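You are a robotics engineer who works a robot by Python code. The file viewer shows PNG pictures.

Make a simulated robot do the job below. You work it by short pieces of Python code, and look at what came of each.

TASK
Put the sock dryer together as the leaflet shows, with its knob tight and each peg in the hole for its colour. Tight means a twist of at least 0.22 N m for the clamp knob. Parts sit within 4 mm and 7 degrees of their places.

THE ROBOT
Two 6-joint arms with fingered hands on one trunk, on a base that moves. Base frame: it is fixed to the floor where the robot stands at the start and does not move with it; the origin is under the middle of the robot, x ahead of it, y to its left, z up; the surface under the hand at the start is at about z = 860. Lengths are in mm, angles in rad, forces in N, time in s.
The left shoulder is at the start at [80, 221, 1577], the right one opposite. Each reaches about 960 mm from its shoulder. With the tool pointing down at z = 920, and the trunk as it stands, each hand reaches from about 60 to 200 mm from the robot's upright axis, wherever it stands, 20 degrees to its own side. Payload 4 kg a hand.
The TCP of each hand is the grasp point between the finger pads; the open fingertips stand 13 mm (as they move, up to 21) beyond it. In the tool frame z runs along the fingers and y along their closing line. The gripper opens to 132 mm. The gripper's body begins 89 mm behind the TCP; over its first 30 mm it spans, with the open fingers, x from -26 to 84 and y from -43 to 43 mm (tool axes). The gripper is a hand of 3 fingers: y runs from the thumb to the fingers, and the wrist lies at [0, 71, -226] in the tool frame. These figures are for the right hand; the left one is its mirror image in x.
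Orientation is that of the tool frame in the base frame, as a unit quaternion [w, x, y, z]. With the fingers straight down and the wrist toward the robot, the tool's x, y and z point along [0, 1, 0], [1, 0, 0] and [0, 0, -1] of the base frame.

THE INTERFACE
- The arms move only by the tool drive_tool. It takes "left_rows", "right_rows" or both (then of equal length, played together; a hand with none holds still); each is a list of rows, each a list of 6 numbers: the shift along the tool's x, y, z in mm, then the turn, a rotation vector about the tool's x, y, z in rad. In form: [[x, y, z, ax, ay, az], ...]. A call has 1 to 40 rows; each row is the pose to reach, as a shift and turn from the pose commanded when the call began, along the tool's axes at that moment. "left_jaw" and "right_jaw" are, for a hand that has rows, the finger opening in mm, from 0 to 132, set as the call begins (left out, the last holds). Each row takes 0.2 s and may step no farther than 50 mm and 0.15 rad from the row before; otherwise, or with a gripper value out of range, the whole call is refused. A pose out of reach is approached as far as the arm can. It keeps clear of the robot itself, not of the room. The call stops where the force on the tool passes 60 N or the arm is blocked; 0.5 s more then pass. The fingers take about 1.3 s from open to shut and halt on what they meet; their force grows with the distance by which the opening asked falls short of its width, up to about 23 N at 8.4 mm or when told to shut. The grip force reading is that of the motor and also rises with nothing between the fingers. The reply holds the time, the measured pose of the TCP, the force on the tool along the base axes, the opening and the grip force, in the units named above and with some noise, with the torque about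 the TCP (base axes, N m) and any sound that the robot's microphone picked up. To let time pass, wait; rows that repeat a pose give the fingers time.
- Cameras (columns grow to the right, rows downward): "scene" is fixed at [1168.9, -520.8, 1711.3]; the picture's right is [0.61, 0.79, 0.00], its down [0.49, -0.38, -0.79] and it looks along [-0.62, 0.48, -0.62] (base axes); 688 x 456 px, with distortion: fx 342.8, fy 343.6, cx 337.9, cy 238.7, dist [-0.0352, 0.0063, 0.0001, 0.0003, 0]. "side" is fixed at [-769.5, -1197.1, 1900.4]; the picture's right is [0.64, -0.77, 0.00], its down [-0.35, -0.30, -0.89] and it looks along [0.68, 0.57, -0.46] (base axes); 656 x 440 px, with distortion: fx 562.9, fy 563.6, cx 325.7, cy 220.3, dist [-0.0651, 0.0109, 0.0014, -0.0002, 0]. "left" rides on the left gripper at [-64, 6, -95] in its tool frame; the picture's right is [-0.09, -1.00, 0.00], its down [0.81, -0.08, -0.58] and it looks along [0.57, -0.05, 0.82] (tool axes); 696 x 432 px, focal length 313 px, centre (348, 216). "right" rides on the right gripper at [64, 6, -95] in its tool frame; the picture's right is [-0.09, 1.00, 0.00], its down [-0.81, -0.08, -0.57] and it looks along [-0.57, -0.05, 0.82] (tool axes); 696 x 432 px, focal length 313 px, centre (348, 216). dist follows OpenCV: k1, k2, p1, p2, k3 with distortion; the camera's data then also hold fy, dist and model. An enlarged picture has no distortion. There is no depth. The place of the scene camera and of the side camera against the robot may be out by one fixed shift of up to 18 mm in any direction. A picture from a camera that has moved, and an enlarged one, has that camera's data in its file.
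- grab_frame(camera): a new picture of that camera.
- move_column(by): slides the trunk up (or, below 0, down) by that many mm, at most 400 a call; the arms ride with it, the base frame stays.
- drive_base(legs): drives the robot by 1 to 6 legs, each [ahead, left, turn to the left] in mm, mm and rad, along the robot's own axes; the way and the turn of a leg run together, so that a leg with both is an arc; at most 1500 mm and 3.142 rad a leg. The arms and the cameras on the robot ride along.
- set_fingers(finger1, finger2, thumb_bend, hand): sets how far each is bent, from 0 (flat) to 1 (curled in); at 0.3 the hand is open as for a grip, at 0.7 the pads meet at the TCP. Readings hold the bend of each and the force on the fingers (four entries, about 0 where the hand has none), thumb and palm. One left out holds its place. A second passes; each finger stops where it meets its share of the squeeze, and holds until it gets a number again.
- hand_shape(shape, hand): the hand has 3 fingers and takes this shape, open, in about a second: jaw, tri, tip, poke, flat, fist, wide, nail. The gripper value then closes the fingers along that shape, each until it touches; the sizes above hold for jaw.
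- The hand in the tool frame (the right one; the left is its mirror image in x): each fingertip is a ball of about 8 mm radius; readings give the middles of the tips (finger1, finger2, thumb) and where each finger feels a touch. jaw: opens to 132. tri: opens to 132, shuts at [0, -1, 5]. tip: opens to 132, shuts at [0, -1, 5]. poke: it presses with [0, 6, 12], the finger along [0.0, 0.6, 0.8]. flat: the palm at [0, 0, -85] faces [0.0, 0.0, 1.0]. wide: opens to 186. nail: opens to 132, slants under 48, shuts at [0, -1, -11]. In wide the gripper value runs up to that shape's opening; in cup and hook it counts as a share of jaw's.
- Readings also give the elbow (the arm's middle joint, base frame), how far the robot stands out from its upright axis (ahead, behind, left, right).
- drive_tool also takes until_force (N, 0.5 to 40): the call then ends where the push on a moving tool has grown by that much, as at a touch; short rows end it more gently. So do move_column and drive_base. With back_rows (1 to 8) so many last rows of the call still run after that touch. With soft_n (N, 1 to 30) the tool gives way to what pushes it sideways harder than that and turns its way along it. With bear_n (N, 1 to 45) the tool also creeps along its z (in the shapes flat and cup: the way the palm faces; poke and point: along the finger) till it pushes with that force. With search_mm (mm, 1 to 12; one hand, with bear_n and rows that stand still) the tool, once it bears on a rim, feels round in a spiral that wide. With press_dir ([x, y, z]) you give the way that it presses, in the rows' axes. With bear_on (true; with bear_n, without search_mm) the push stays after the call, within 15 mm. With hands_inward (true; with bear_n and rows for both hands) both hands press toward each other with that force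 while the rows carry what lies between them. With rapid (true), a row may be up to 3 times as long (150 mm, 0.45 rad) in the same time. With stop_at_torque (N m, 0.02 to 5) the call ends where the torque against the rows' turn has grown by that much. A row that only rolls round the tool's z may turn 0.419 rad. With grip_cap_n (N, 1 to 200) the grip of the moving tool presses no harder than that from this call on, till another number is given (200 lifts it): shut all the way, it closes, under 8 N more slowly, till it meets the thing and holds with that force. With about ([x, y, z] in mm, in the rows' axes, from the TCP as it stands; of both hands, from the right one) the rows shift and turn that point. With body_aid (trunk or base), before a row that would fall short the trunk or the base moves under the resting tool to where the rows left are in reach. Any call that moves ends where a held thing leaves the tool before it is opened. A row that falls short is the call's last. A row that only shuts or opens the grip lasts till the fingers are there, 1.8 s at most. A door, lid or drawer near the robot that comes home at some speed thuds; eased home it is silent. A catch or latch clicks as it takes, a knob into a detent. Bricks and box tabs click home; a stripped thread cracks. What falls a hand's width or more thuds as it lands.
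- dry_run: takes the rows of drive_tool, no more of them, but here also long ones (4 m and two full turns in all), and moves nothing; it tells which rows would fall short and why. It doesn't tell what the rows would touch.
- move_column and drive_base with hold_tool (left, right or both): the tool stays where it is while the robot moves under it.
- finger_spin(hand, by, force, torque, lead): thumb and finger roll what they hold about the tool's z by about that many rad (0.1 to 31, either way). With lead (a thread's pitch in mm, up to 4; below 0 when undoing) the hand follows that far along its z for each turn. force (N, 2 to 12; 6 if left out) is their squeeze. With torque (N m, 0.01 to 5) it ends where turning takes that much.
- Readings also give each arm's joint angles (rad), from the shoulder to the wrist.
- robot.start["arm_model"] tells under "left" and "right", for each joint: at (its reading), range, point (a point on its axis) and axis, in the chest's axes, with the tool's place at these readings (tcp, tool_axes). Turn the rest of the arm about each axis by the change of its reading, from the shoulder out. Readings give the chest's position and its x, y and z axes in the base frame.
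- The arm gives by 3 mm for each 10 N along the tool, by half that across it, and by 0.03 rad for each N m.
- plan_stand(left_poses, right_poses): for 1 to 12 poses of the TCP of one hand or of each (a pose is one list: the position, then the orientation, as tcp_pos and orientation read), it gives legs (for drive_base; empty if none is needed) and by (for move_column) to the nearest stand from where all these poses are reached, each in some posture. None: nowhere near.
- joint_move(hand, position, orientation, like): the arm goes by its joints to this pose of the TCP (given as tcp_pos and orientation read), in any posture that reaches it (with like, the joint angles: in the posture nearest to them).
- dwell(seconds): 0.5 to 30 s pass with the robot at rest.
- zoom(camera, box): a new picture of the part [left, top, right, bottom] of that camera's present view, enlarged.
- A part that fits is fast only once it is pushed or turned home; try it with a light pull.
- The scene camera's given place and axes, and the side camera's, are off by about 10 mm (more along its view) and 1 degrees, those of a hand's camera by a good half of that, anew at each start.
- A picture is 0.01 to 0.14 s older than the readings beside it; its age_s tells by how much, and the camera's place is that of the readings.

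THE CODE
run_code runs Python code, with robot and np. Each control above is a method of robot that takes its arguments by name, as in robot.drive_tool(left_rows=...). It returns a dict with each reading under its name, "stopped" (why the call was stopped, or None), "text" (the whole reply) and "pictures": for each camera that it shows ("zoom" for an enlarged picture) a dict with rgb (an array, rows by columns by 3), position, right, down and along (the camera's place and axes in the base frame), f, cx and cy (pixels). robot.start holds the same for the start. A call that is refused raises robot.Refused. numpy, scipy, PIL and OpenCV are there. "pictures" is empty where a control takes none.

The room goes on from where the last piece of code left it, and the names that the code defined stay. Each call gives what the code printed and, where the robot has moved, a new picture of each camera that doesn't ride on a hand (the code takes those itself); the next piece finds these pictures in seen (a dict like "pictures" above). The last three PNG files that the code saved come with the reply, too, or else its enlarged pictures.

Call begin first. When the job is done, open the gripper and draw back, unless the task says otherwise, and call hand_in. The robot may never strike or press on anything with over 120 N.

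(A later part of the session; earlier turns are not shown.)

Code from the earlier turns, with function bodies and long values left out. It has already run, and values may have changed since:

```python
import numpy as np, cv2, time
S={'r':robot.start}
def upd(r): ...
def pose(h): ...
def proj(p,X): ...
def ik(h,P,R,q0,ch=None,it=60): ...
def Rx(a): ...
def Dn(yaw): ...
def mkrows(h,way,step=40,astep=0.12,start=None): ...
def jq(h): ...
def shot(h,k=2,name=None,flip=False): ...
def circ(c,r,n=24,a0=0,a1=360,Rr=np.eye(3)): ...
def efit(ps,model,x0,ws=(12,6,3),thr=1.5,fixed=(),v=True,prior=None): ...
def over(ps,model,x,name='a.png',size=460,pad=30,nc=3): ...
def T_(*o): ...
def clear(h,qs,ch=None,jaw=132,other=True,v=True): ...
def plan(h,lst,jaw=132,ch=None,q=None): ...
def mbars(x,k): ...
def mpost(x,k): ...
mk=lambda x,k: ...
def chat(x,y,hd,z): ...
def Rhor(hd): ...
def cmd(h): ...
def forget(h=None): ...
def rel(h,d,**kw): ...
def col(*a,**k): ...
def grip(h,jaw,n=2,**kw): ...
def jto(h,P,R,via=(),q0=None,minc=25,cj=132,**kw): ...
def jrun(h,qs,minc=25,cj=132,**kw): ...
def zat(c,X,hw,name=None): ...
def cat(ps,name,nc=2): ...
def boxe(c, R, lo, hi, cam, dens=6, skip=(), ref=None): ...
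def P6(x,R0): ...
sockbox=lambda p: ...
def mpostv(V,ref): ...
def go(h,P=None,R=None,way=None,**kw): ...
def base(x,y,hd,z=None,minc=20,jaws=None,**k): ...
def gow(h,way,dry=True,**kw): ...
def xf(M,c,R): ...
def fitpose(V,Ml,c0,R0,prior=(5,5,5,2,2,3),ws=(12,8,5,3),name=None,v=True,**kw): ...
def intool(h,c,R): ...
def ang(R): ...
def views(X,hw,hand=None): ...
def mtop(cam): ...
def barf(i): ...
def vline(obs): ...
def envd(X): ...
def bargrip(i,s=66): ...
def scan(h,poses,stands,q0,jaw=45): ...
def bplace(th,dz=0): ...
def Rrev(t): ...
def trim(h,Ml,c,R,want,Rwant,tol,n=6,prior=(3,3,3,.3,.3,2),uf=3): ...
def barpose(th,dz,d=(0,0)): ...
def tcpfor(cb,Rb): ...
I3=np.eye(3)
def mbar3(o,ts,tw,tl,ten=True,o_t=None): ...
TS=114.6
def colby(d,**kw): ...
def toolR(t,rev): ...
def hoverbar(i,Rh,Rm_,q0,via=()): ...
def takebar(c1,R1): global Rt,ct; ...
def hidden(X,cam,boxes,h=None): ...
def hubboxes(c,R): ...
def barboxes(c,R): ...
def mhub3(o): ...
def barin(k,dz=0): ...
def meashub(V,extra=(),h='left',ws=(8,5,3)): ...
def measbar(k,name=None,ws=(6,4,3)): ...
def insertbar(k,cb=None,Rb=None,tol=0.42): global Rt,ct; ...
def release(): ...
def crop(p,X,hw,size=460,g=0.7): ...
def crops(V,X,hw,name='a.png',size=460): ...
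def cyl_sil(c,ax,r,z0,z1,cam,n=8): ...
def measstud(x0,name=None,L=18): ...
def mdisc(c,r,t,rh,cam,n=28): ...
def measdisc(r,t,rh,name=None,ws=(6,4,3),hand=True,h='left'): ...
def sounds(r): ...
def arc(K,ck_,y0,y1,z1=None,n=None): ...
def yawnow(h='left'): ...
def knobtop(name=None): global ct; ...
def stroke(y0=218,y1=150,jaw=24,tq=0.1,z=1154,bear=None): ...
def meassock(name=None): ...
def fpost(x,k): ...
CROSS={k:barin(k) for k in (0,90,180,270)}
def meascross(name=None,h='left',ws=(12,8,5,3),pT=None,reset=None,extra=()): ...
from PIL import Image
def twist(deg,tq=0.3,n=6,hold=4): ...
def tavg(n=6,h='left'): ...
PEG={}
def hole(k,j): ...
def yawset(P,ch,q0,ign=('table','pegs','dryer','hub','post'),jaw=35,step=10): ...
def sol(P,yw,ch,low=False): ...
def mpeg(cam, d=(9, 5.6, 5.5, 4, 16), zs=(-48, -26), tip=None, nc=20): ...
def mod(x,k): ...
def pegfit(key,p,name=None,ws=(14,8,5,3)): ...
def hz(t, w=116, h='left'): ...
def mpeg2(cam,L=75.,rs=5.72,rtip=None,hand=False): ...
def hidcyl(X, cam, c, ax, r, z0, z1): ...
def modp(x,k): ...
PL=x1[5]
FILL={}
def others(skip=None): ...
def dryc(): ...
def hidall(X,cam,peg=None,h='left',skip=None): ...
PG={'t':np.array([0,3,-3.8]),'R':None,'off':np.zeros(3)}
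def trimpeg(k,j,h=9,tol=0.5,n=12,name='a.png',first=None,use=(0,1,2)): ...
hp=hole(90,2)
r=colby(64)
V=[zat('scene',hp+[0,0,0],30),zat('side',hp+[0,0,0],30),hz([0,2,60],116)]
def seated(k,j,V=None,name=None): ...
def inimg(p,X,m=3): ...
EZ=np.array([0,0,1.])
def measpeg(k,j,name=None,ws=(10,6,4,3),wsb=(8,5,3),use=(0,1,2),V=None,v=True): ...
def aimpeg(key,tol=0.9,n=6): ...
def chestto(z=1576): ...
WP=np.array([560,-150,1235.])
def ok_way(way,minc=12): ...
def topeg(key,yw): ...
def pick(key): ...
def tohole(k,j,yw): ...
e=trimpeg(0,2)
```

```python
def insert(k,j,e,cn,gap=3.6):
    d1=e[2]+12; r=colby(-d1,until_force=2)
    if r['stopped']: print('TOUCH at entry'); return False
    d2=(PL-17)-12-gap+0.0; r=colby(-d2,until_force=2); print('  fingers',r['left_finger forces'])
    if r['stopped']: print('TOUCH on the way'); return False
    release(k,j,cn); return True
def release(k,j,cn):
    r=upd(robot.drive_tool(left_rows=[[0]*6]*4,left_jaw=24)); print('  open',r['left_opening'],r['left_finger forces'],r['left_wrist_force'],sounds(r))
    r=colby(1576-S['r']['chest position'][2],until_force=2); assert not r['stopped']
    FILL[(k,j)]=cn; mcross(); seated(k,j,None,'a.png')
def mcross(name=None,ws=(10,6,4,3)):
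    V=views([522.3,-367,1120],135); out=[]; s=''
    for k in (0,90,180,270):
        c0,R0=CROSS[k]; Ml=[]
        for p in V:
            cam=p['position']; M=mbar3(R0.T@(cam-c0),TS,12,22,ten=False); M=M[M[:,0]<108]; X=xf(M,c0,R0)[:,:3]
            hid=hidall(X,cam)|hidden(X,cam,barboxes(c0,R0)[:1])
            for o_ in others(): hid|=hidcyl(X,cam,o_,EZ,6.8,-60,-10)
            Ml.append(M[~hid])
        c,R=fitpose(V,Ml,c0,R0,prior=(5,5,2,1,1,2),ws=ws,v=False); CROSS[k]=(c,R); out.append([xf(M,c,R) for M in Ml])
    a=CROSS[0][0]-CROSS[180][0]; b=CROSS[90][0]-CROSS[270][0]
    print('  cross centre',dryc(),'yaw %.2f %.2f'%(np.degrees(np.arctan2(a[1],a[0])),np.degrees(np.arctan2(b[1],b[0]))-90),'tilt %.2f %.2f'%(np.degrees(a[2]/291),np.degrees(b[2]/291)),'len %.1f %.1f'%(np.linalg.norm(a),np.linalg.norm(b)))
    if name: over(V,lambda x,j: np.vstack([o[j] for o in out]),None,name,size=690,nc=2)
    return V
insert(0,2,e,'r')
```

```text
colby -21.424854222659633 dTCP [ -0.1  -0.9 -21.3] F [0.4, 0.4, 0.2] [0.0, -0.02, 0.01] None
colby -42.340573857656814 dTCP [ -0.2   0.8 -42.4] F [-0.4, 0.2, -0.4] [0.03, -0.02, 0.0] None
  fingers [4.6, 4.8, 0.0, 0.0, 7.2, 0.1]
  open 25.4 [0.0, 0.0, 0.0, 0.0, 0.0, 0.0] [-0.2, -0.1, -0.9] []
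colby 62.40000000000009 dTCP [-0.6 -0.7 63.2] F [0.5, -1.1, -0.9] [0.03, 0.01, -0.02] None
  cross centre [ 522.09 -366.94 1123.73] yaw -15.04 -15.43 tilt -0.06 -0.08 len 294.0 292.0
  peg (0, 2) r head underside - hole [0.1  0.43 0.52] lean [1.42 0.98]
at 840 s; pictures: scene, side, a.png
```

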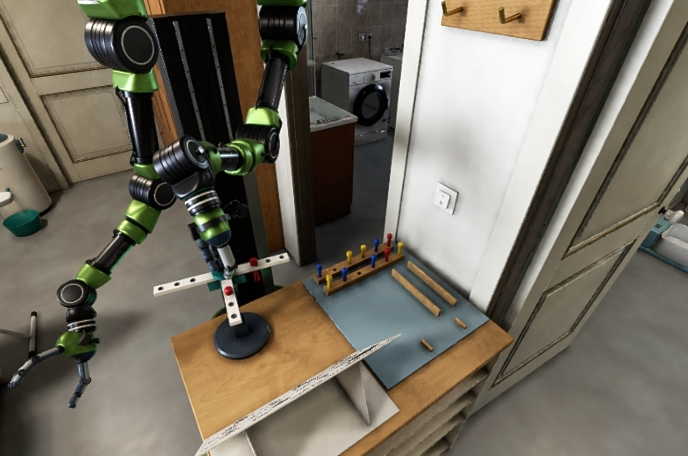

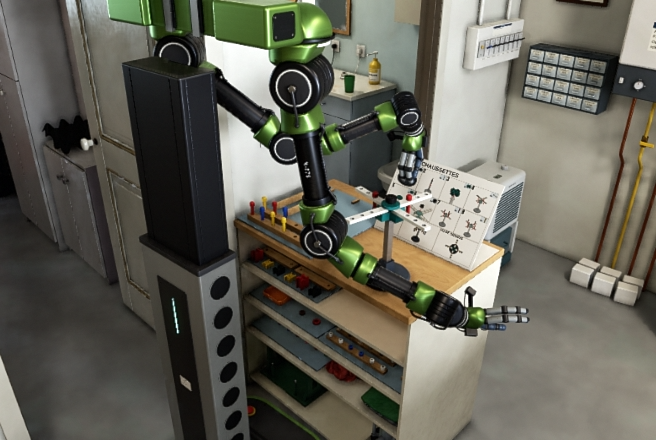

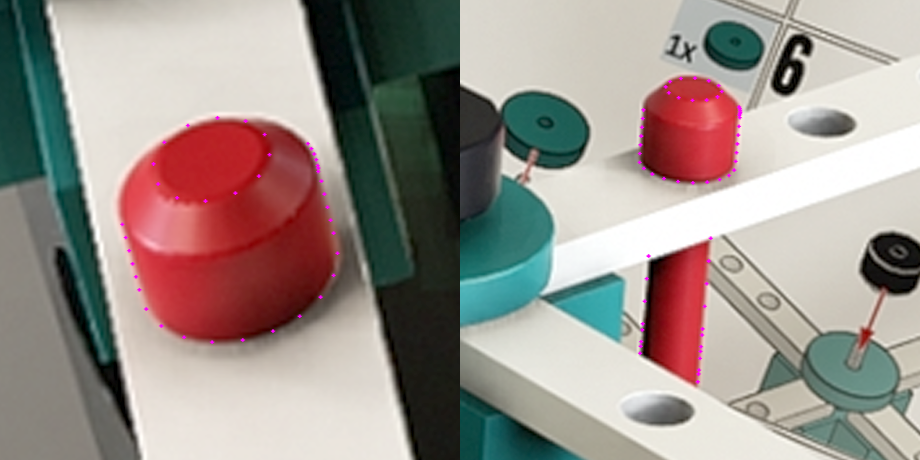

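```python
topeg(('f',4),225); mcross(); p=pick(('f',4))
tohole(270,2,175)
e=trimpeg(270,2); print(e)
```

```text
way clear {'pegs': (44, 'finger')}
left P [ 565.6  175.1 1000.3] z [-0.001, 0.003, -1.0] y [-0.703, -0.711, -0.001] F [0.2, -0.1, 0.7] T [0.02, -0.01, 0.01] open 33.2 gf 0.0 stop None
  cross centre [ 522.69 -366.56 1123.34] yaw -15.45 -15.43 tilt 0.24 -0.09 len 292.0 292.0
  peg in tool [ 0.31 -0.16 57.48] e [2.17 1.32 0.  ]
  peg in tool [-0.26  1.75 55.98] e [0.41 0.37 0.  ]
colby -59.18009316203458 dTCP [ -0.5   0.2 -58.6] F [0.2, -0.2, -0.2] [-0.03, 0.0, 0.0] None
left P [566.  176.2 940.1] z [-0.001, 0.003, -1.0] y [-0.703, -0.711, -0.001] F [-0.7, -0.2, 0.0] T [0.01, 0.0, 0.04] open 12.3 gf 2.9 stop None
  tips [[-11.5, 13.1, 4.3], [11.4, 13.0, 5.5], [-0.3, -15.2, 4.6]] [1.8, 0.7, 0.1, 0.0, 2.3, 0.0]
  grip [6.4, 5.1, 0.0, 0.0, 11.0, 0.0] [-0.3, -0.4, -0.2] 12.3
colby 59.18009316203458 dTCP [ 1.  -1.3 57.9] F [0.0, 0.0, -0.7] [-0.03, -0.02, 0.03] None
  held [5.8, 4.6, 0.0, 0.0, 10.2, 0.0]
  way clear {}
left P [ 505.8 -438.2 1206.8] z [0.003, 0.003, -1.0] y [-0.996, 0.09, -0.003] F [-0.2, -0.7, -0.2] T [0.01, 0.02, 0.0] open 11.2 gf 8.6 stop None
  held [4.8, 4.8, 0.0, 0.0, 6.4, 0.1]
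  tip-hole [ 0.67  0.53 11.56] (fixed only [ 0.97  0.49 12.  ] ) lean [-1.05  1.06] off [-0.47  1.73 -0.98] n [(47, 110), (51, 123), (41, 31)]
  tip-hole [-0.86  1.13 10.81] (fixed only [-1.    0.96  9.6 ] ) lean [-0.49  0.36] off [-0.72  0.91  1.23] n [(47, 108), (52, 121), (36, 28)]
  tip-hole [-0.41  0.63 10.65] (fixed only [-0.53  0.59 10.83] ) lean [-0.25  0.51] off [0.48 2.67 0.77] n [(47, 110), (51, 122), (40, 30)]
  tip-hole [-0.33  0.44 10.77] (fixed only [-0.31  0.3  10.67] ) lean [-0.24  0.35] off [0.62 2.36 0.79] n [(47, 108), (51, 122), (39, 30)]
[-0.32  0.37 10.72]
at 865 s; pictures: scene, side, c.png, a.png
```

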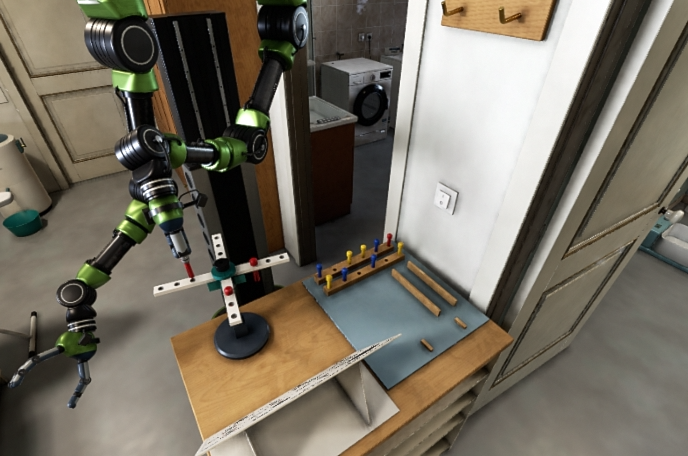

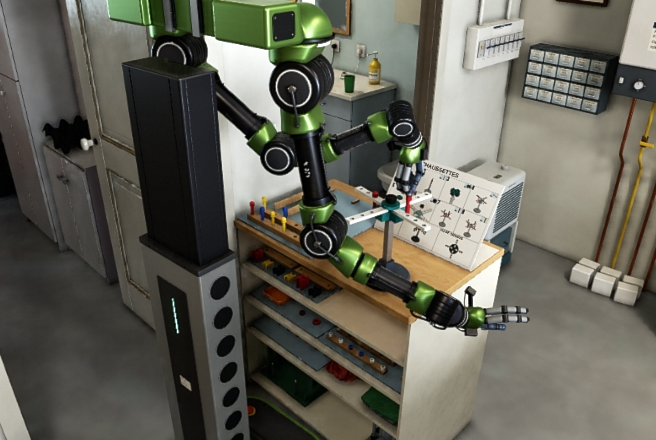

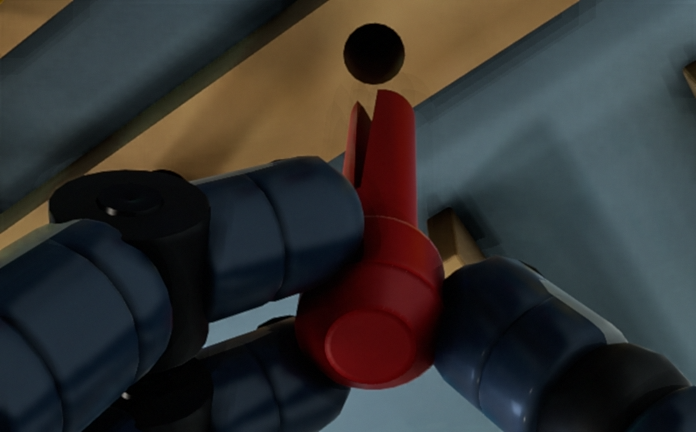

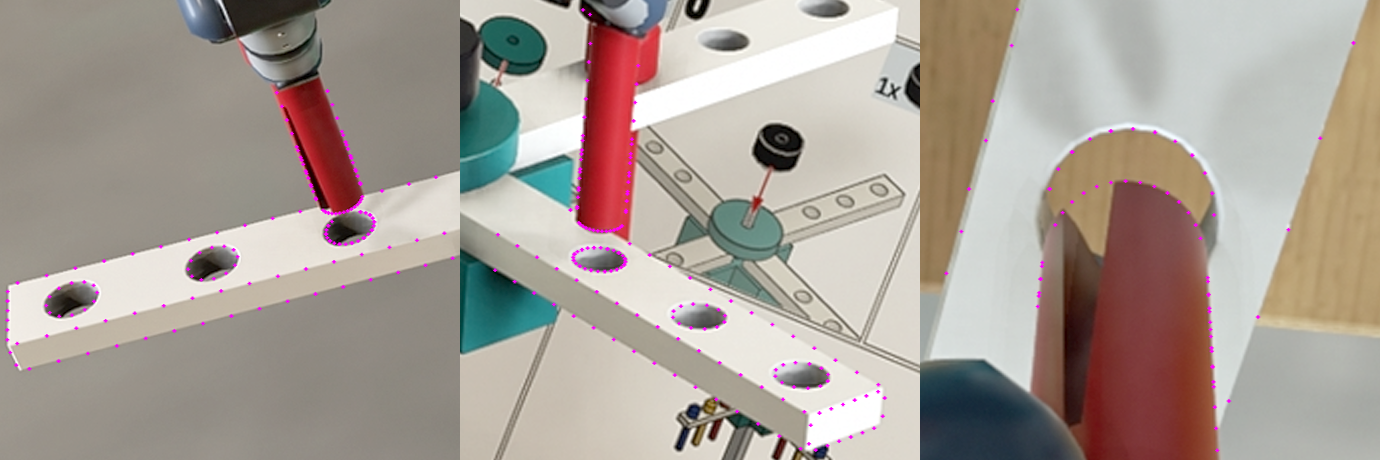

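```python
ok=insert(270,2,e,'r')
if ok:
    topeg(('n',5),255); mcross()
    cat([zat('scene',PEG['n',5][1]+[0,0,60],110),zat('side',PEG['n',5][1]+[0,0,60],110)],'b.png')
```

```text
colby -22.719888155414537 dTCP [  1.3  -0.4 -21.9] F [0.6, -1.1, -0.3] [0.01, -0.03, 0.02] None
colby -42.340573857656814 dTCP [ -0.9   0.9 -42.1] F [-0.7, 0.6, -0.6] [0.03, 0.03, 0.0] None
  fingers [5.0, 4.8, 0.1, 0.0, 6.8, 0.0]
  open 25.2 [0.0, 0.1, 0.0, 0.0, 0.1, 0.0] [0.6, 1.2, 0.3] []
colby 65.40000000000009 dTCP [-0.7 -1.6 64.3] F [1.0, 0.6, 0.0] [0.02, 0.0, -0.02] None
  cross centre [ 522.71 -366.62 1123.31] yaw -15.22 -15.18 tilt 0.25 -0.07 len 292.0 291.9
  peg (270, 2) r head underside - hole [-0.48 -0.06  1.43] lean [0.46 0.05]
  way clear {'wall': (27, 'finger'), 'pegs': (44, 'finger')}
left P [ 512.3  241.9 1001.4] z [-0.008, 0.003, -1.0] y [-0.258, -0.966, -0.001] F [-0.7, -0.3, -0.2] T [-0.03, 0.0, -0.03] open 33.0 gf 0.1 stop None
  cross centre [ 522.69 -366.62 1123.31] yaw -15.22 -15.18 tilt 0.24 -0.08 len 292.0 291.9
at 883 s; pictures: scene, side, a.png, b.png
```

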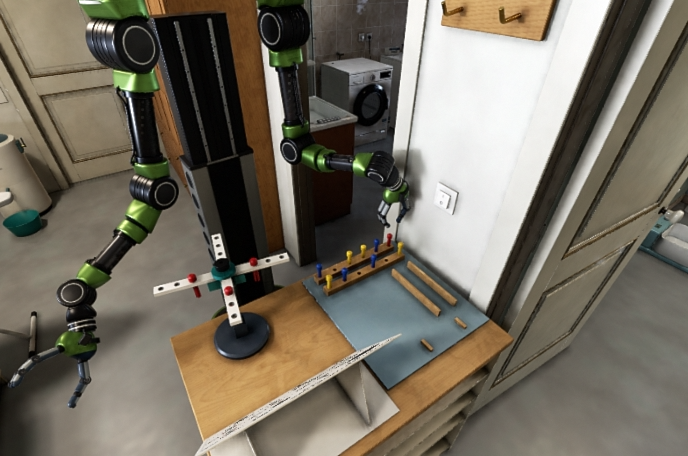

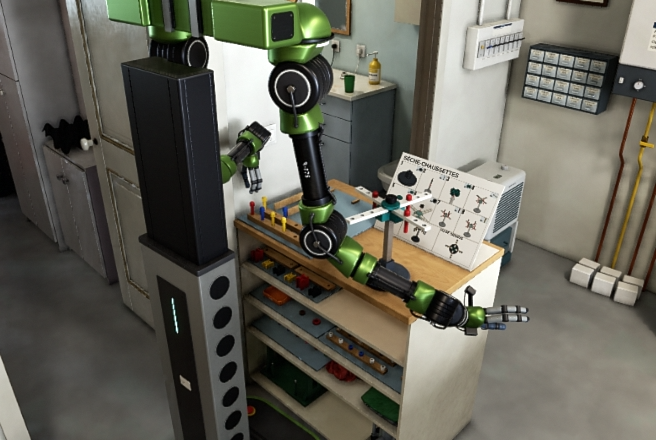

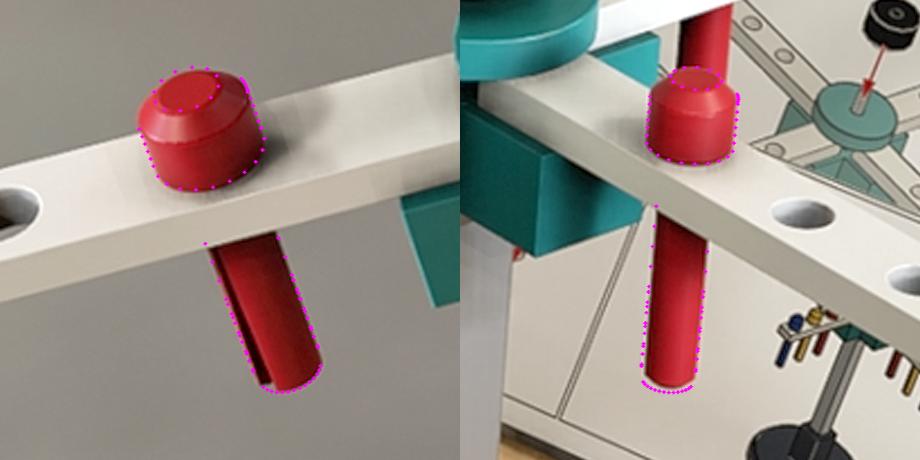

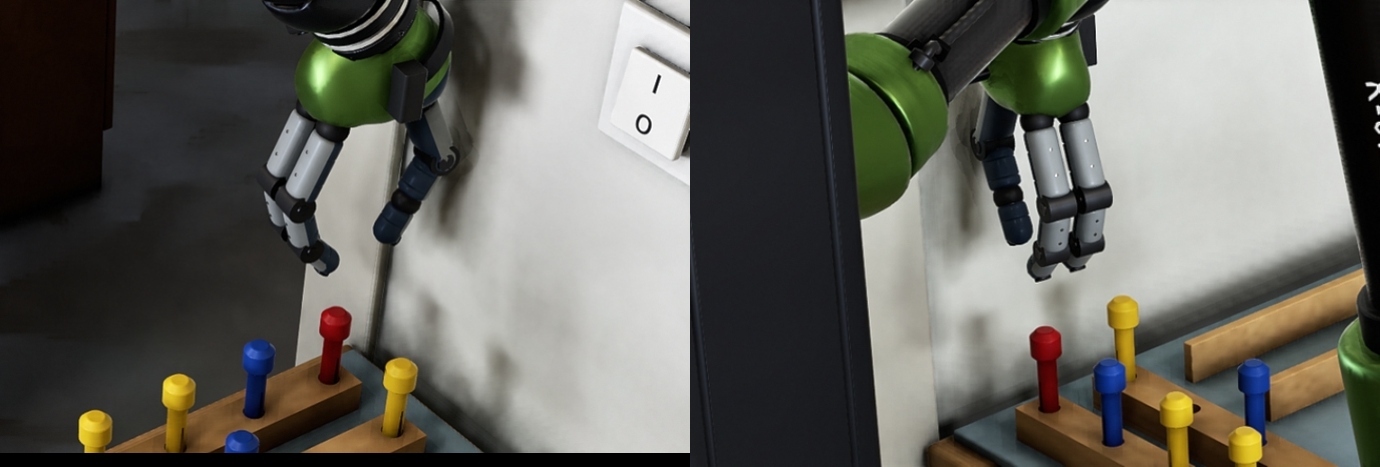

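```python
p=pick(('n',5))
tohole(180,2,172)
e=trimpeg(180,2); print(e)
```

```text
peg in tool [-0.18  2.97 58.57] e [-0.06 -0.68  0.  ]
colby -61.771538733725826 dTCP [ -0.7   0.8 -60.1] F [-0.3, -0.3, -0.4] [0.01, -0.01, 0.01] None
left P [511.6 242.6 941.3] z [-0.008, 0.003, -1.0] y [-0.258, -0.966, -0.001] F [-1.0, -0.7, 0.7] T [-0.02, 0.0, 0.0] open 16.1 gf 13.2 stop None
  tips [[-11.7, 12.6, 3.8], [12.3, 13.5, 3.9], [0.1, -11.7, 2.4]] [5.5, 4.8, 0.1, 0.0, 9.8, 0.0]
  grip [9.5, 8.9, 0.1, 0.0, 17.5, 0.1] [0.2, 0.1, -0.5] 15.6
colby 61.771538733725826 dTCP [ 0.1  0.2 60.5] F [0.5, -0.2, -0.5] [0.02, -0.04, -0.01] None
  held [9.3, 8.8, 0.1, 0.0, 17.4, 0.1]
  way clear {'wall': (42, 'finger')}
left P [ 453.3 -346.5 1205.3] z [0.001, -0.004, -1.0] y [-0.99, 0.14, -0.002] F [-0.9, -0.7, -0.2] T [-0.04, -0.01, 0.0] open 15.6 gf 22.0 stop None
  held [10.2, 9.3, 0.0, 0.0, 17.1, 0.0]
  tip-hole [ 2.32 -0.24 14.63] (fixed only [ 1.69 -0.39 13.17] ) lean [-3.22  0.04] off [-1.29 -1.27  3.28] n [(53, 86), (53, 123), (45, 54)]
  tip-hole [-0.27  0.84 11.56] (fixed only [ 0.    0.87 15.5 ] ) lean [-0.59  0.21] off [-2.26 -0.41  1.47] n [(54, 83), (54, 124), (47, 56)]
  tip-hole [1.6  0.21 7.84] (fixed only [1.01 0.25 6.92] ) lean [-0.02  0.01] off [-0.96  0.99  2.69] n [(54, 66), (55, 121), (44, 51)]
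  tip-hole [0.64 0.24 7.36] (fixed only [0.76 0.1  6.42] ) lean [ 0.07 -0.06] off [-1.31  0.86  2.33] n [(54, 67), (55, 115), (45, 51)]
  tip-hole [ 1.06 -0.01  8.55] (fixed only [0.51 0.02 8.55] ) lean [-0.51  0.05] off [-1.73 -0.74  1.61] n [(54, 71), (55, 122), (45, 52)]
  tip-hole [-0.13  0.96  9.07] (fixed only [-0.28  0.92  7.38] ) lean [-0.46  0.04] off [-2.15 -0.88  3.16] n [(54, 70), (55, 121), (45, 50)]
  tip-hole [-0.01  1.4   9.44] (fixed only [-0.14  1.35  8.69] ) lean [-0.26  0.04] off [-1.8  -0.57  3.34] n [(54, 57), (54, 122), (45, 49)]
  tip-hole [-1.    0.62  9.82] (fixed only [-0.82  0.63  9.3 ] ) lean [-0.55  0.05] off [-3.42 -0.19  2.32] n [(54, 60), (54, 122), (45, 53)]
  tip-hole [-1.13 -0.64 10.14] (fixed only [-1.01 -0.57 10.29] ) lean [-0.37  0.1 ] off [-1.89 -0.21  1.94] n [(54, 68), (54, 122), (45, 54)]
  tip-hole [-0.1  -0.17  9.96] (fixed only [-0.32 -0.23  8.76] ) lean [-0.48 -0.03] off [-2.41 -0.1   2.89] n [(54, 59), (55, 122), (45, 52)]
[-0.21 -0.2   9.36]
at 908 s; pictures: scene, side, c.png, a.png
```

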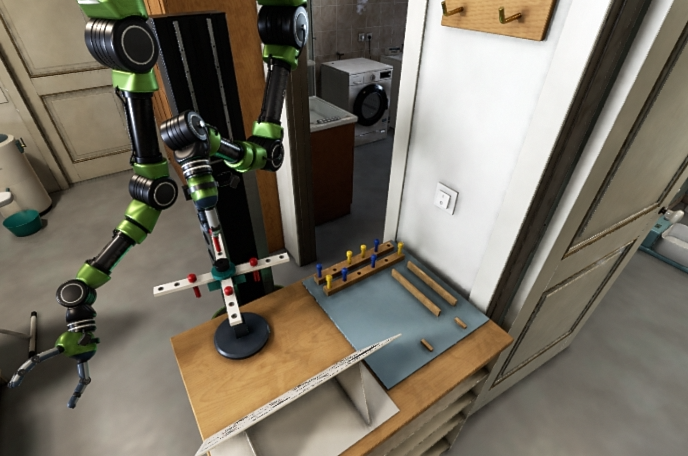

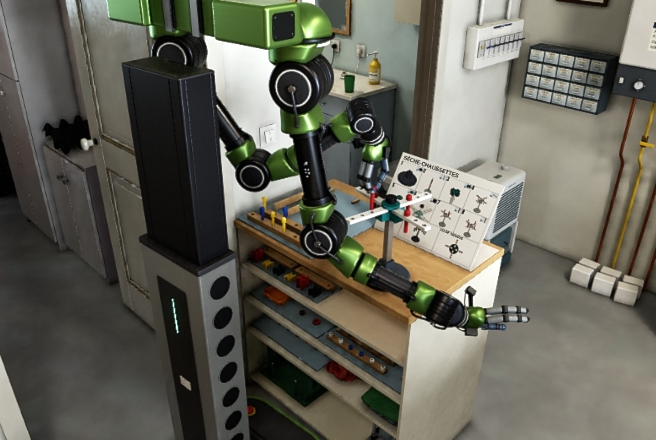

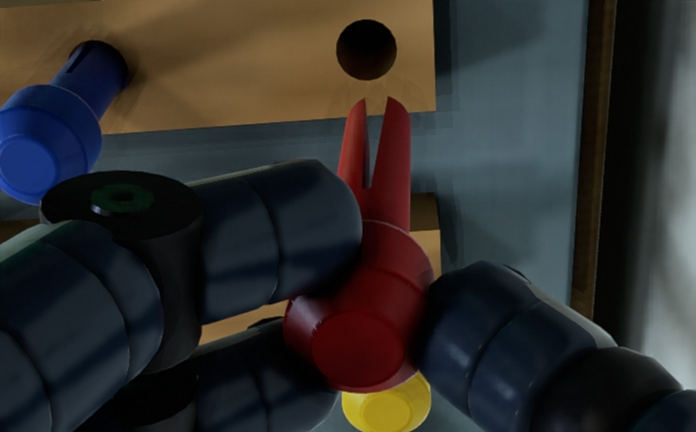

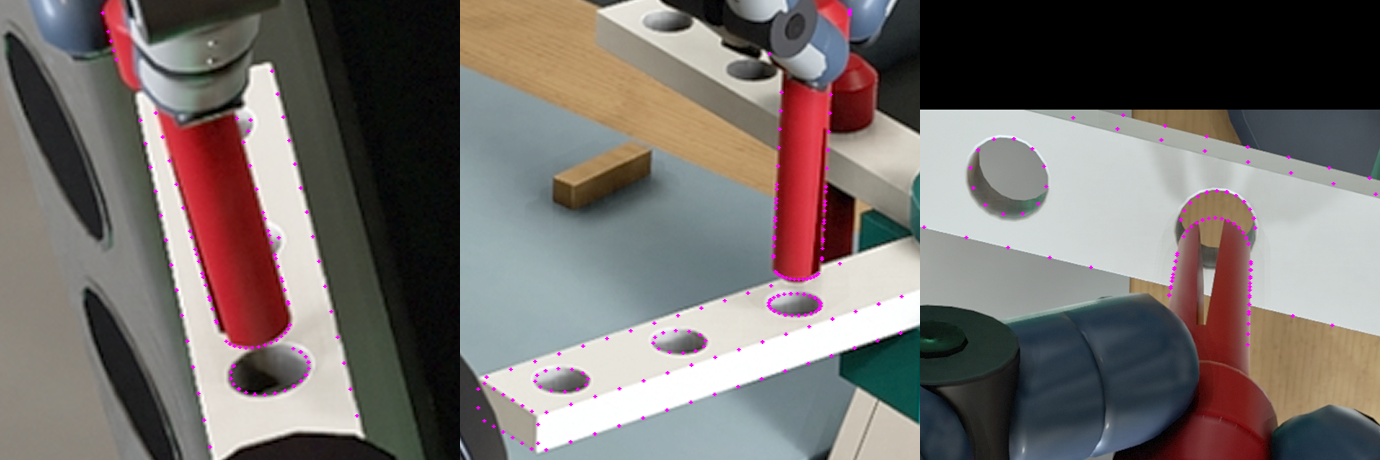

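```python
ok=insert(180,2,e,'r')
if ok:
    topeg(('f',5),255); mcross('b.png')
    cat([zat('scene',PEG['f',5][1]+[0,0,120],150),zat('side',PEG['f',5][1]+[0,0,120],150)],'c.png')
```

```text
colby -21.357493555405426 dTCP [  0.3   0.6 -21.3] F [0.2, -0.3, -0.9] [0.03, 0.02, 0.02] None
colby -42.340573857656814 dTCP [ -0.8   0.1 -42.5] F [0.0, 0.3, -0.1] [0.0, -0.02, 0.03] None
  fingers [10.4, 9.5, 0.1, 0.0, 17.1, 0.0]
  open 23.7 [0.1, 0.0, 0.0, 0.0, 0.1, 0.0] [0.2, -0.2, -0.7] []
colby 63.200000000000045 dTCP [ 0.6 -0.7 63.6] F [-0.1, -0.7, 0.2] [-0.04, 0.0, -0.02] None
  cross centre [ 522.62 -366.65 1123.34] yaw -15.20 -15.20 tilt 0.21 -0.07 len 292.2 291.8
  peg (180, 2) r head underside - hole [0.6  0.23 0.85] lean [-1.91 -1.48]
  way clear {'wall': (27, 'finger'), 'pegs': (44, 'finger'), 'switch': (29, 'palm')}
left P [ 572.9  237.  1001.3] z [0.005, -0.007, -1.0] y [-0.262, -0.965, 0.005] F [0.5, -0.1, -0.3] T [0.02, -0.03, 0.01] open 32.1 gf 0.0 stop None
  cross centre [ 522.67 -366.63 1123.3 ] yaw -15.22 -15.18 tilt 0.24 -0.07 len 292.0 291.9
at 925 s; pictures: scene, side, a.png, b.png, c.png
```

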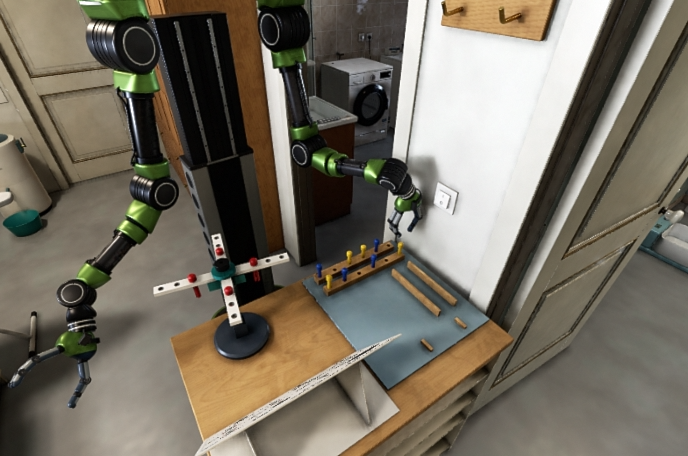

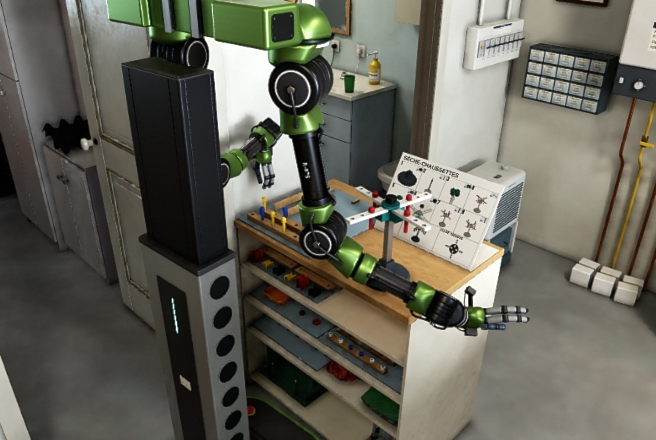

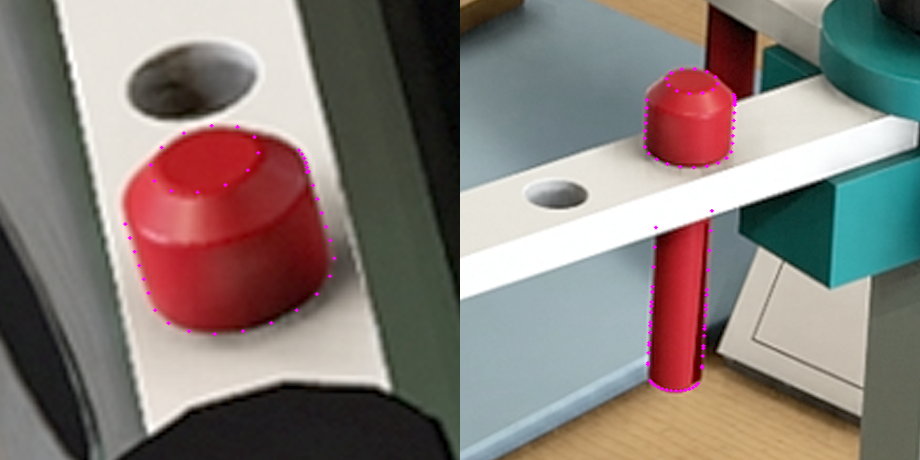

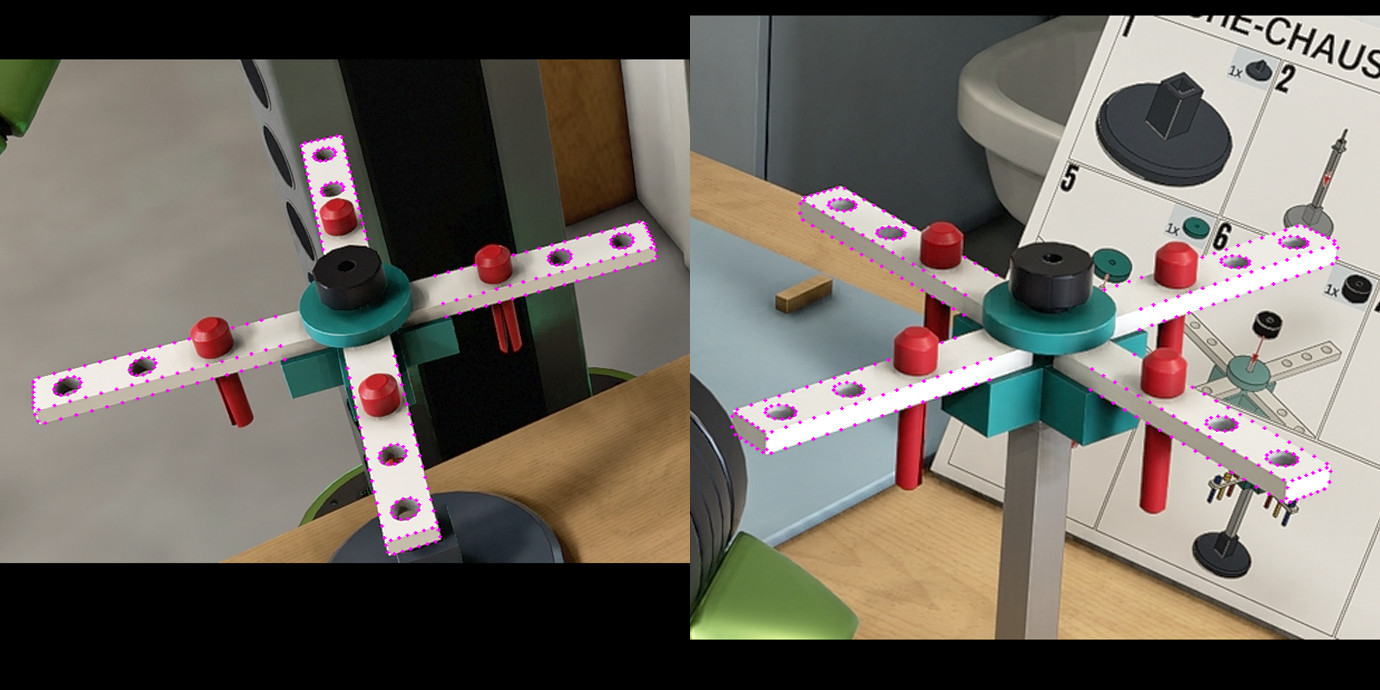

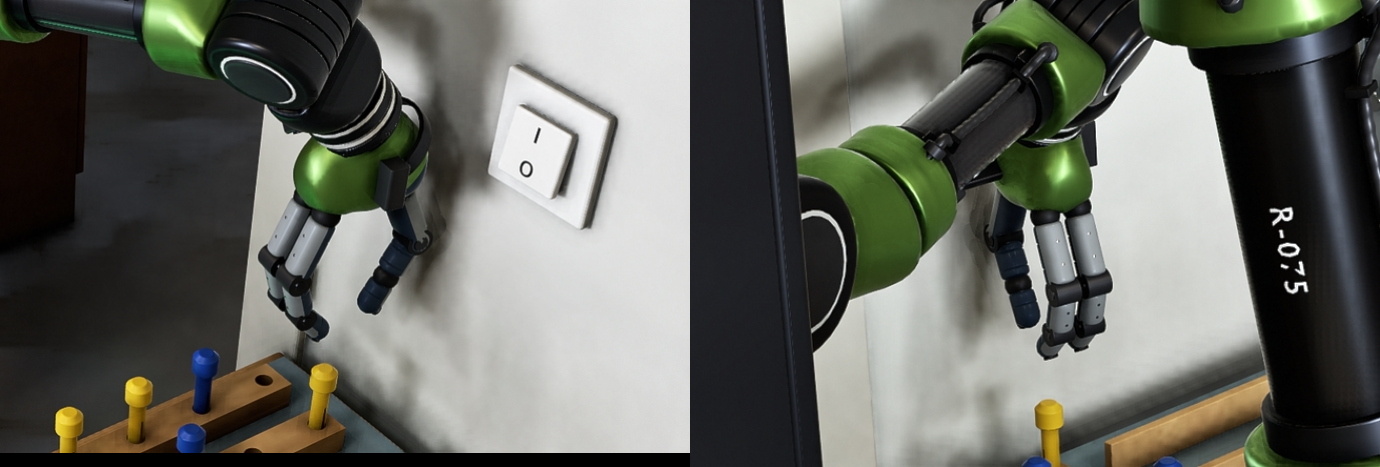

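```python
p=pick(('f',5))
tohole(90,1,166)
e=trimpeg(90,1); print(e)
pl=shot('left',2,'b.png')
```

```text
peg in tool [-4.08  2.94 56.19] e [-3.82  0.37  0.  ]
  peg in tool [ 0.74  1.18 53.21] e [1.3 0.8 0. ]
  peg in tool [-0.22  2.05 54.09] e [0.14 0.22 0.  ]
colby -57.287368964128596 dTCP [ -0.1   0.6 -56.9] F [-0.4, -0.7, 0.1] [0.0, 0.0, -0.02] None
left P [569.4 239.  942.8] z [0.005, -0.007, -1.0] y [-0.262, -0.965, 0.005] F [-0.6, 0.4, 1.4] T [-0.01, 0.02, 0.0] open 12.8 gf 2.6 stop None
  tips [[-11.4, 13.2, 5.4], [12.5, 14.0, 4.5], [-0.1, -15.2, 4.3]] [1.2, 1.6, 0.0, 0.0, 2.4, 0.0]
  grip [5.1, 5.8, 0.1, 0.0, 10.5, 0.0] [-0.5, 0.4, -0.2] 11.7
colby 57.287368964128596 dTCP [ 0.3 -1.1 55.8] F [-0.4, -0.5, -0.3] [0.0, -0.01, -0.01] None
  held [4.8, 5.2, 0.0, 0.1, 9.4, 0.0]
  way clear {'wall': (42, 'finger'), 'switch': (41, 'palm')}
left P [ 557.7 -260.4 1203.5] z [0.001, -0.002, -1.0] y [-0.97, 0.241, -0.002] F [-0.2, -0.3, 0.3] T [-0.02, -0.02, 0.01] open 11.5 gf 10.9 stop None
  held [6.3, 7.7, 0.1, 0.0, 8.8, 0.0]
  tip-hole [ 6.42 -0.09  8.78] (fixed only [6.92 0.66 7.86] ) lean [-2.18 -0.7 ] off [ 0.2  -2.01 -0.69] n [(51, 84), (59, 99), (45, 25)]
  tip-hole [-0.84 -0.09  9.78] (fixed only [-0.05  1.02  8.97] ) lean [-0.34 -0.02] off [-1.22  0.14 -0.49] n [(51, 90), (54, 98), (45, 26)]
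  tip-hole [-0.74 -0.1  10.55] (fixed only [-0.12  0.92  9.39] ) lean [-0.43  0.02] off [-1.25  0.12 -0.09] n [(51, 93), (54, 98), (45, 26)]
  tip-hole [-1.02 -0.02 10.66] (fixed only [-0.76  0.53  9.52] ) lean [-0.46 -0.1 ] off [-1.3   0.01  0.11] n [(52, 94), (54, 98), (45, 28)]
  tip-hole [ 1.29  0.7  10.25] (fixed only [1.21 0.71 9.37] ) lean [-1.37 -1.08] off [-1.82 -1.99 -0.4 ] n [(52, 89), (54, 98), (45, 26)]
  tip-hole [ 0.84 -1.08 10.31] (fixed only [ 1.05 -0.89  9.64] ) lean [-1.18  0.85] off [-2.07 -1.73 -0.66] n [(54, 90), (54, 98), (45, 31)]
  tip-hole [-0.13 -3.32 10.98] (fixed only [-0.07 -3.03  9.62] ) lean [-0.84  2.27] off [-2.13 -1.36 -0.14] n [(54, 91), (54, 97), (41, 34)]
  tip-hole [0.43 0.65 9.51] (fixed only [-0.65  1.97  9.05] ) lean [ 0.12 -0.52] off [-2.66 -1.51  0.48] n [(51, 93), (52, 97), (41, 25)]
  tip-hole [0.48 0.98 9.92] (fixed only [-0.54  2.27  9.78] ) lean [ 0.25 -0.73] off [-2.4  -1.53  0.77] n [(51, 94), (52, 97), (41, 23)]
  tip-hole [ 1.61 -0.43 10.54] (fixed only [ 1.7   0.04 10.4 ] ) lean [-0.14 -0.12] off [-1.78 -0.49  0.25] n [(52, 91), (53, 98), (43, 28)]
  tip-hole [ 0.95 -0.36 10.64] (fixed only [ 1.17 -0.2  10.08] ) lean [-1.01 -0.76] off [-3.24 -0.42 -0.42] n [(53, 91), (53, 98), (45, 30)]
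  tip-hole [-0.4  -0.26 11.35] (fixed only [-2.09  1.37 10.29] ) lean [ 0.86 -0.11] off [-2.33 -1.65  1.06] n [(53, 100), (52, 97), (41, 28)]
  tip-hole [ 0.4  -0.28 11.64] (fixed only [ 0.3   0.04 11.18] ) lean [0.82 0.12] off [-2.12 -0.95 -0.37] n [(53, 94), (52, 98), (43, 31)]
[ 0.35 -0.12 11.41]
at 952 s; pictures: scene, side, c.png, a.png, b.png
```

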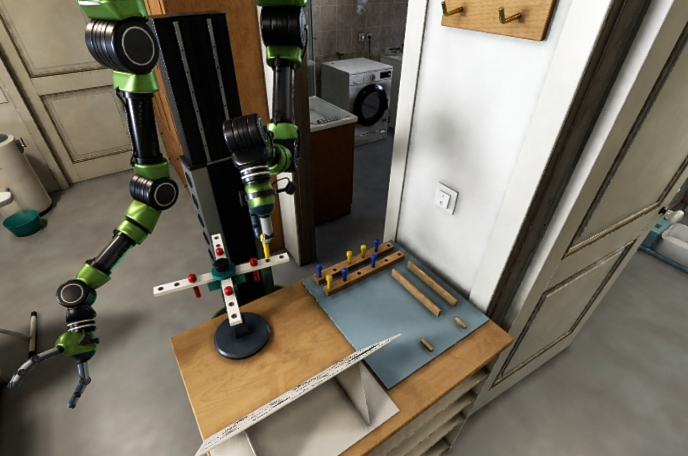

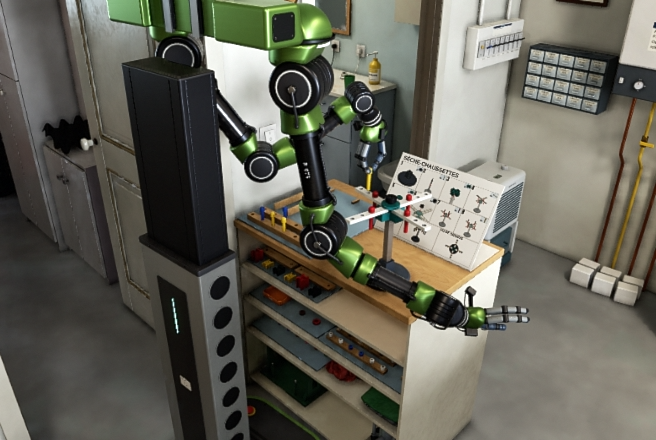

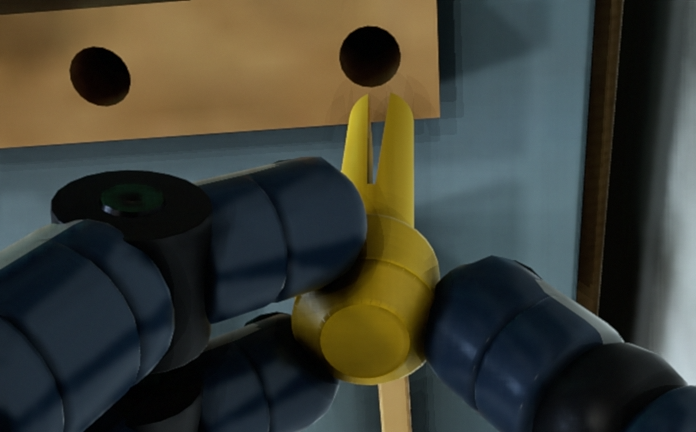

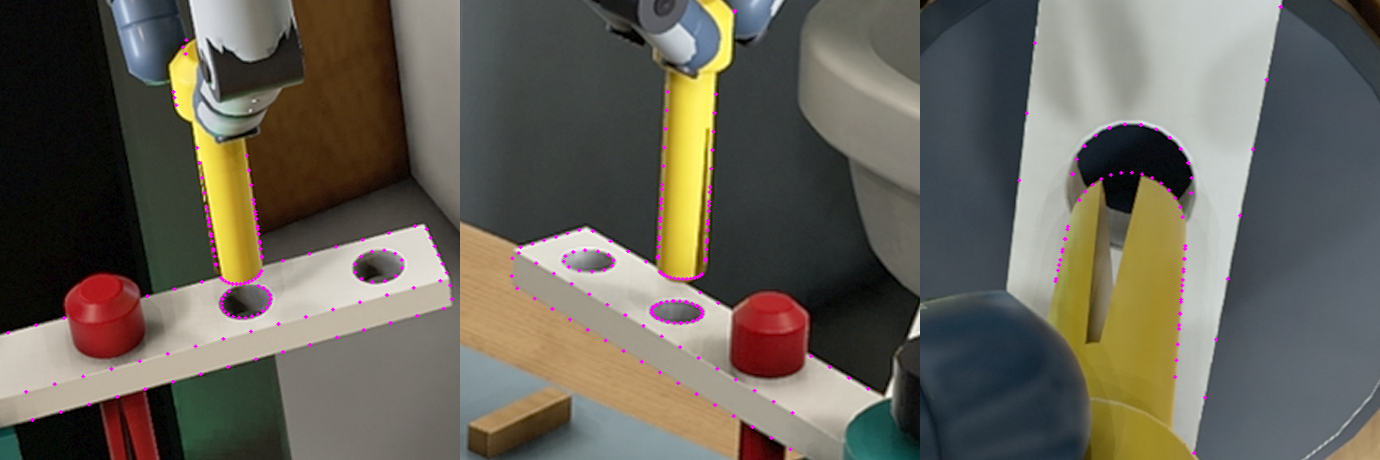

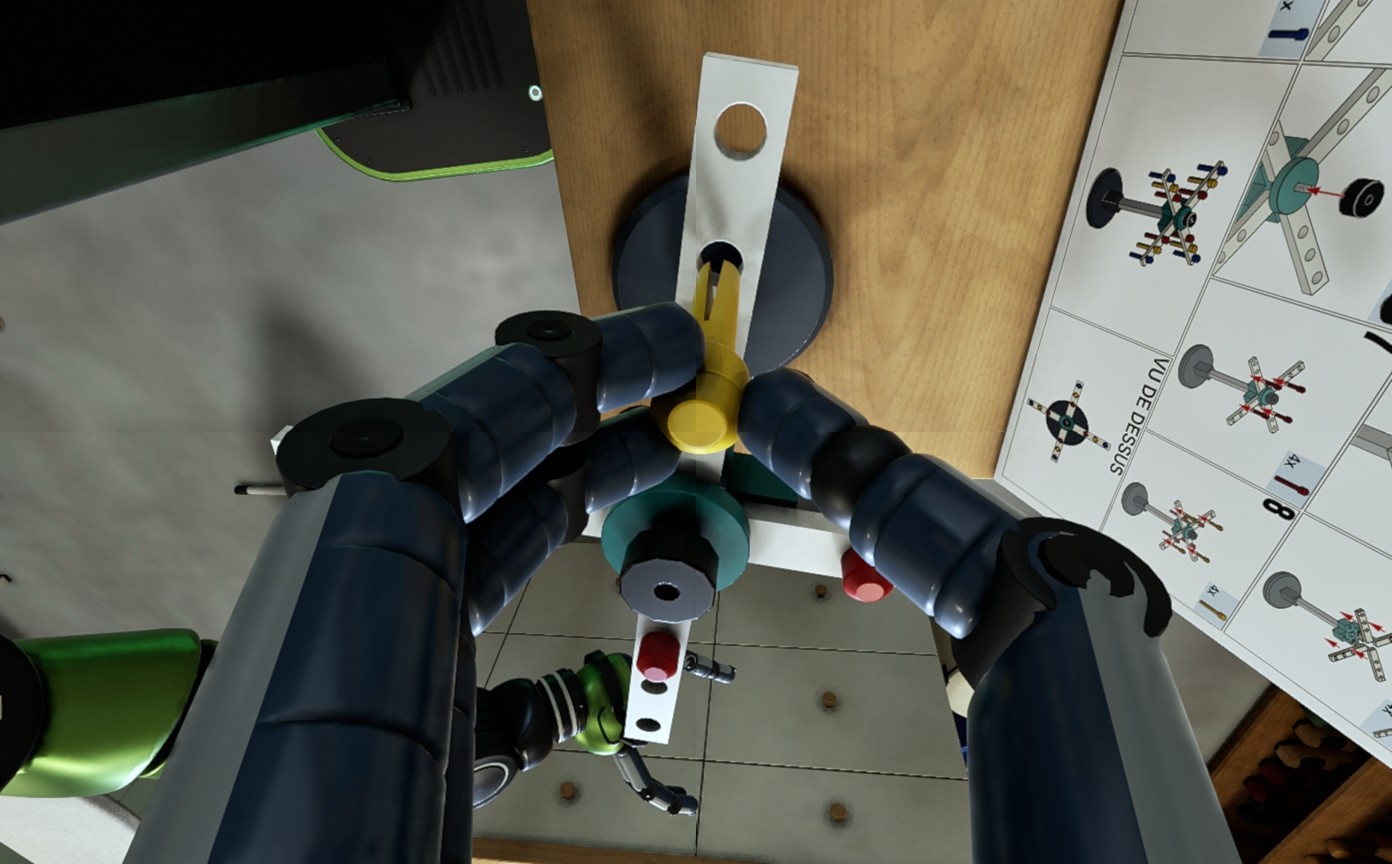

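```python
a=robot.zoom(camera='left',box=[478,175,594,247])['pictures']['zoom']; b=robot.zoom(camera='left',box=[522,70,638,142])['pictures']['zoom']
cat([a,b],'b.png')
```

```text
at 952 s; pictures: b.png
```

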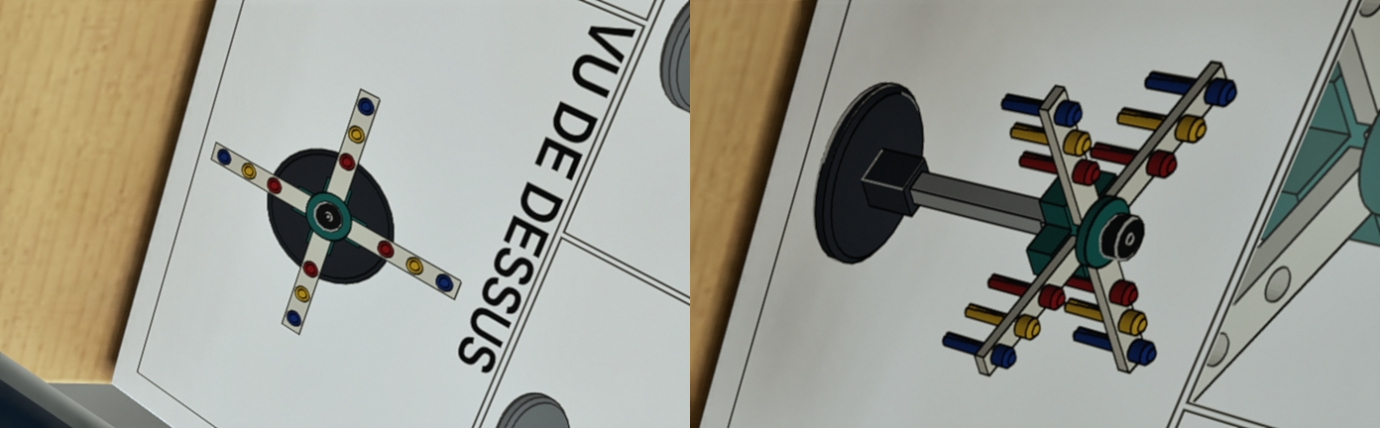

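```python
ok=insert(90,1,e,'y')
if ok:
    topeg(('n',3),215); mcross(); p=pick(('n',3))
```

```text
colby -23.412639917108322 dTCP [ -0.1   0.4 -24.8] F [-0.7, -0.9, 0.6] [-0.03, 0.0, 0.01] None
colby -42.340573857656814 dTCP [  0.6   0.2 -42. ] F [0.1, -0.3, 0.1] [0.0, 0.02, 0.02] None
  fingers [6.2, 8.2, 0.0, 0.0, 9.2, 0.0]
  open 24.7 [0.0, 0.1, 0.0, 0.1, 0.1, 0.0] [0.2, -0.3, -0.2] []
colby 64.5 dTCP [ 0.1  0.5 63.2] F [-0.3, 0.7, -0.3] [0.03, -0.02, 0.02] None
  cross centre [ 522.75 -366.56 1123.36] yaw -15.42 -15.44 tilt 0.26 -0.08 len 291.9 291.9
  peg (90, 1) y head underside - hole [0.87 0.36 1.41] lean [ 0.43 -0.18]
  way clear {'pegs': (44, 'finger')}
left P [ 499.1  121.  1000.8] z [0.004, -0.0, -1.0] y [-0.821, -0.571, -0.004] F [0.1, -0.4, 0.0] T [0.0, 0.01, -0.03] open 32.4 gf 0.1 stop None
  cross centre [ 522.74 -366.55 1123.35] yaw -15.42 -15.43 tilt 0.26 -0.09 len 292.0 291.9
  peg in tool [ 1.03 -0.54 54.16] e [3.09 0.53 0.  ]
  peg in tool [-1.    1.68 53.49] e [0.11 0.93 0.  ]
  peg in tool [-1.21  2.78 55.47] e [-0.92  0.48  0.  ]
  peg in tool [-0.95  2.29 55.88] e [-0.36  0.54  0.  ]
colby -59.08310482637219 dTCP [ -1.4   1.6 -59.9] F [0.7, -0.2, -0.3] [0.01, -0.01, 0.03] None
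left P [502.3 123.1 940.9] z [0.004, -0.002, -1.0] y [-0.821, -0.571, -0.002] F [0.6, 0.1, 0.0] T [0.02, -0.02, 0.0] open 14.0 gf 4.2 stop None
  tips [[-12.4, 13.7, 4.5], [11.9, 13.9, 4.2], [-0.3, -13.7, 3.1]] [1.2, 1.6, 0.0, 0.0, 2.5, 0.0]
  grip [3.8, 4.9, 0.0, 0.0, 8.4, 0.1] [-0.6, 0.0, 0.1] 12.3
colby 59.08310482637219 dTCP [ 0.7  0.1 61. ] F [-0.3, 0.0, 0.7] [-0.01, 0.05, -0.04] None
  held [3.2, 4.3, 0.0, 0.0, 6.8, 0.1]
at 982 s; pictures: scene, side, a.png, c.png
```

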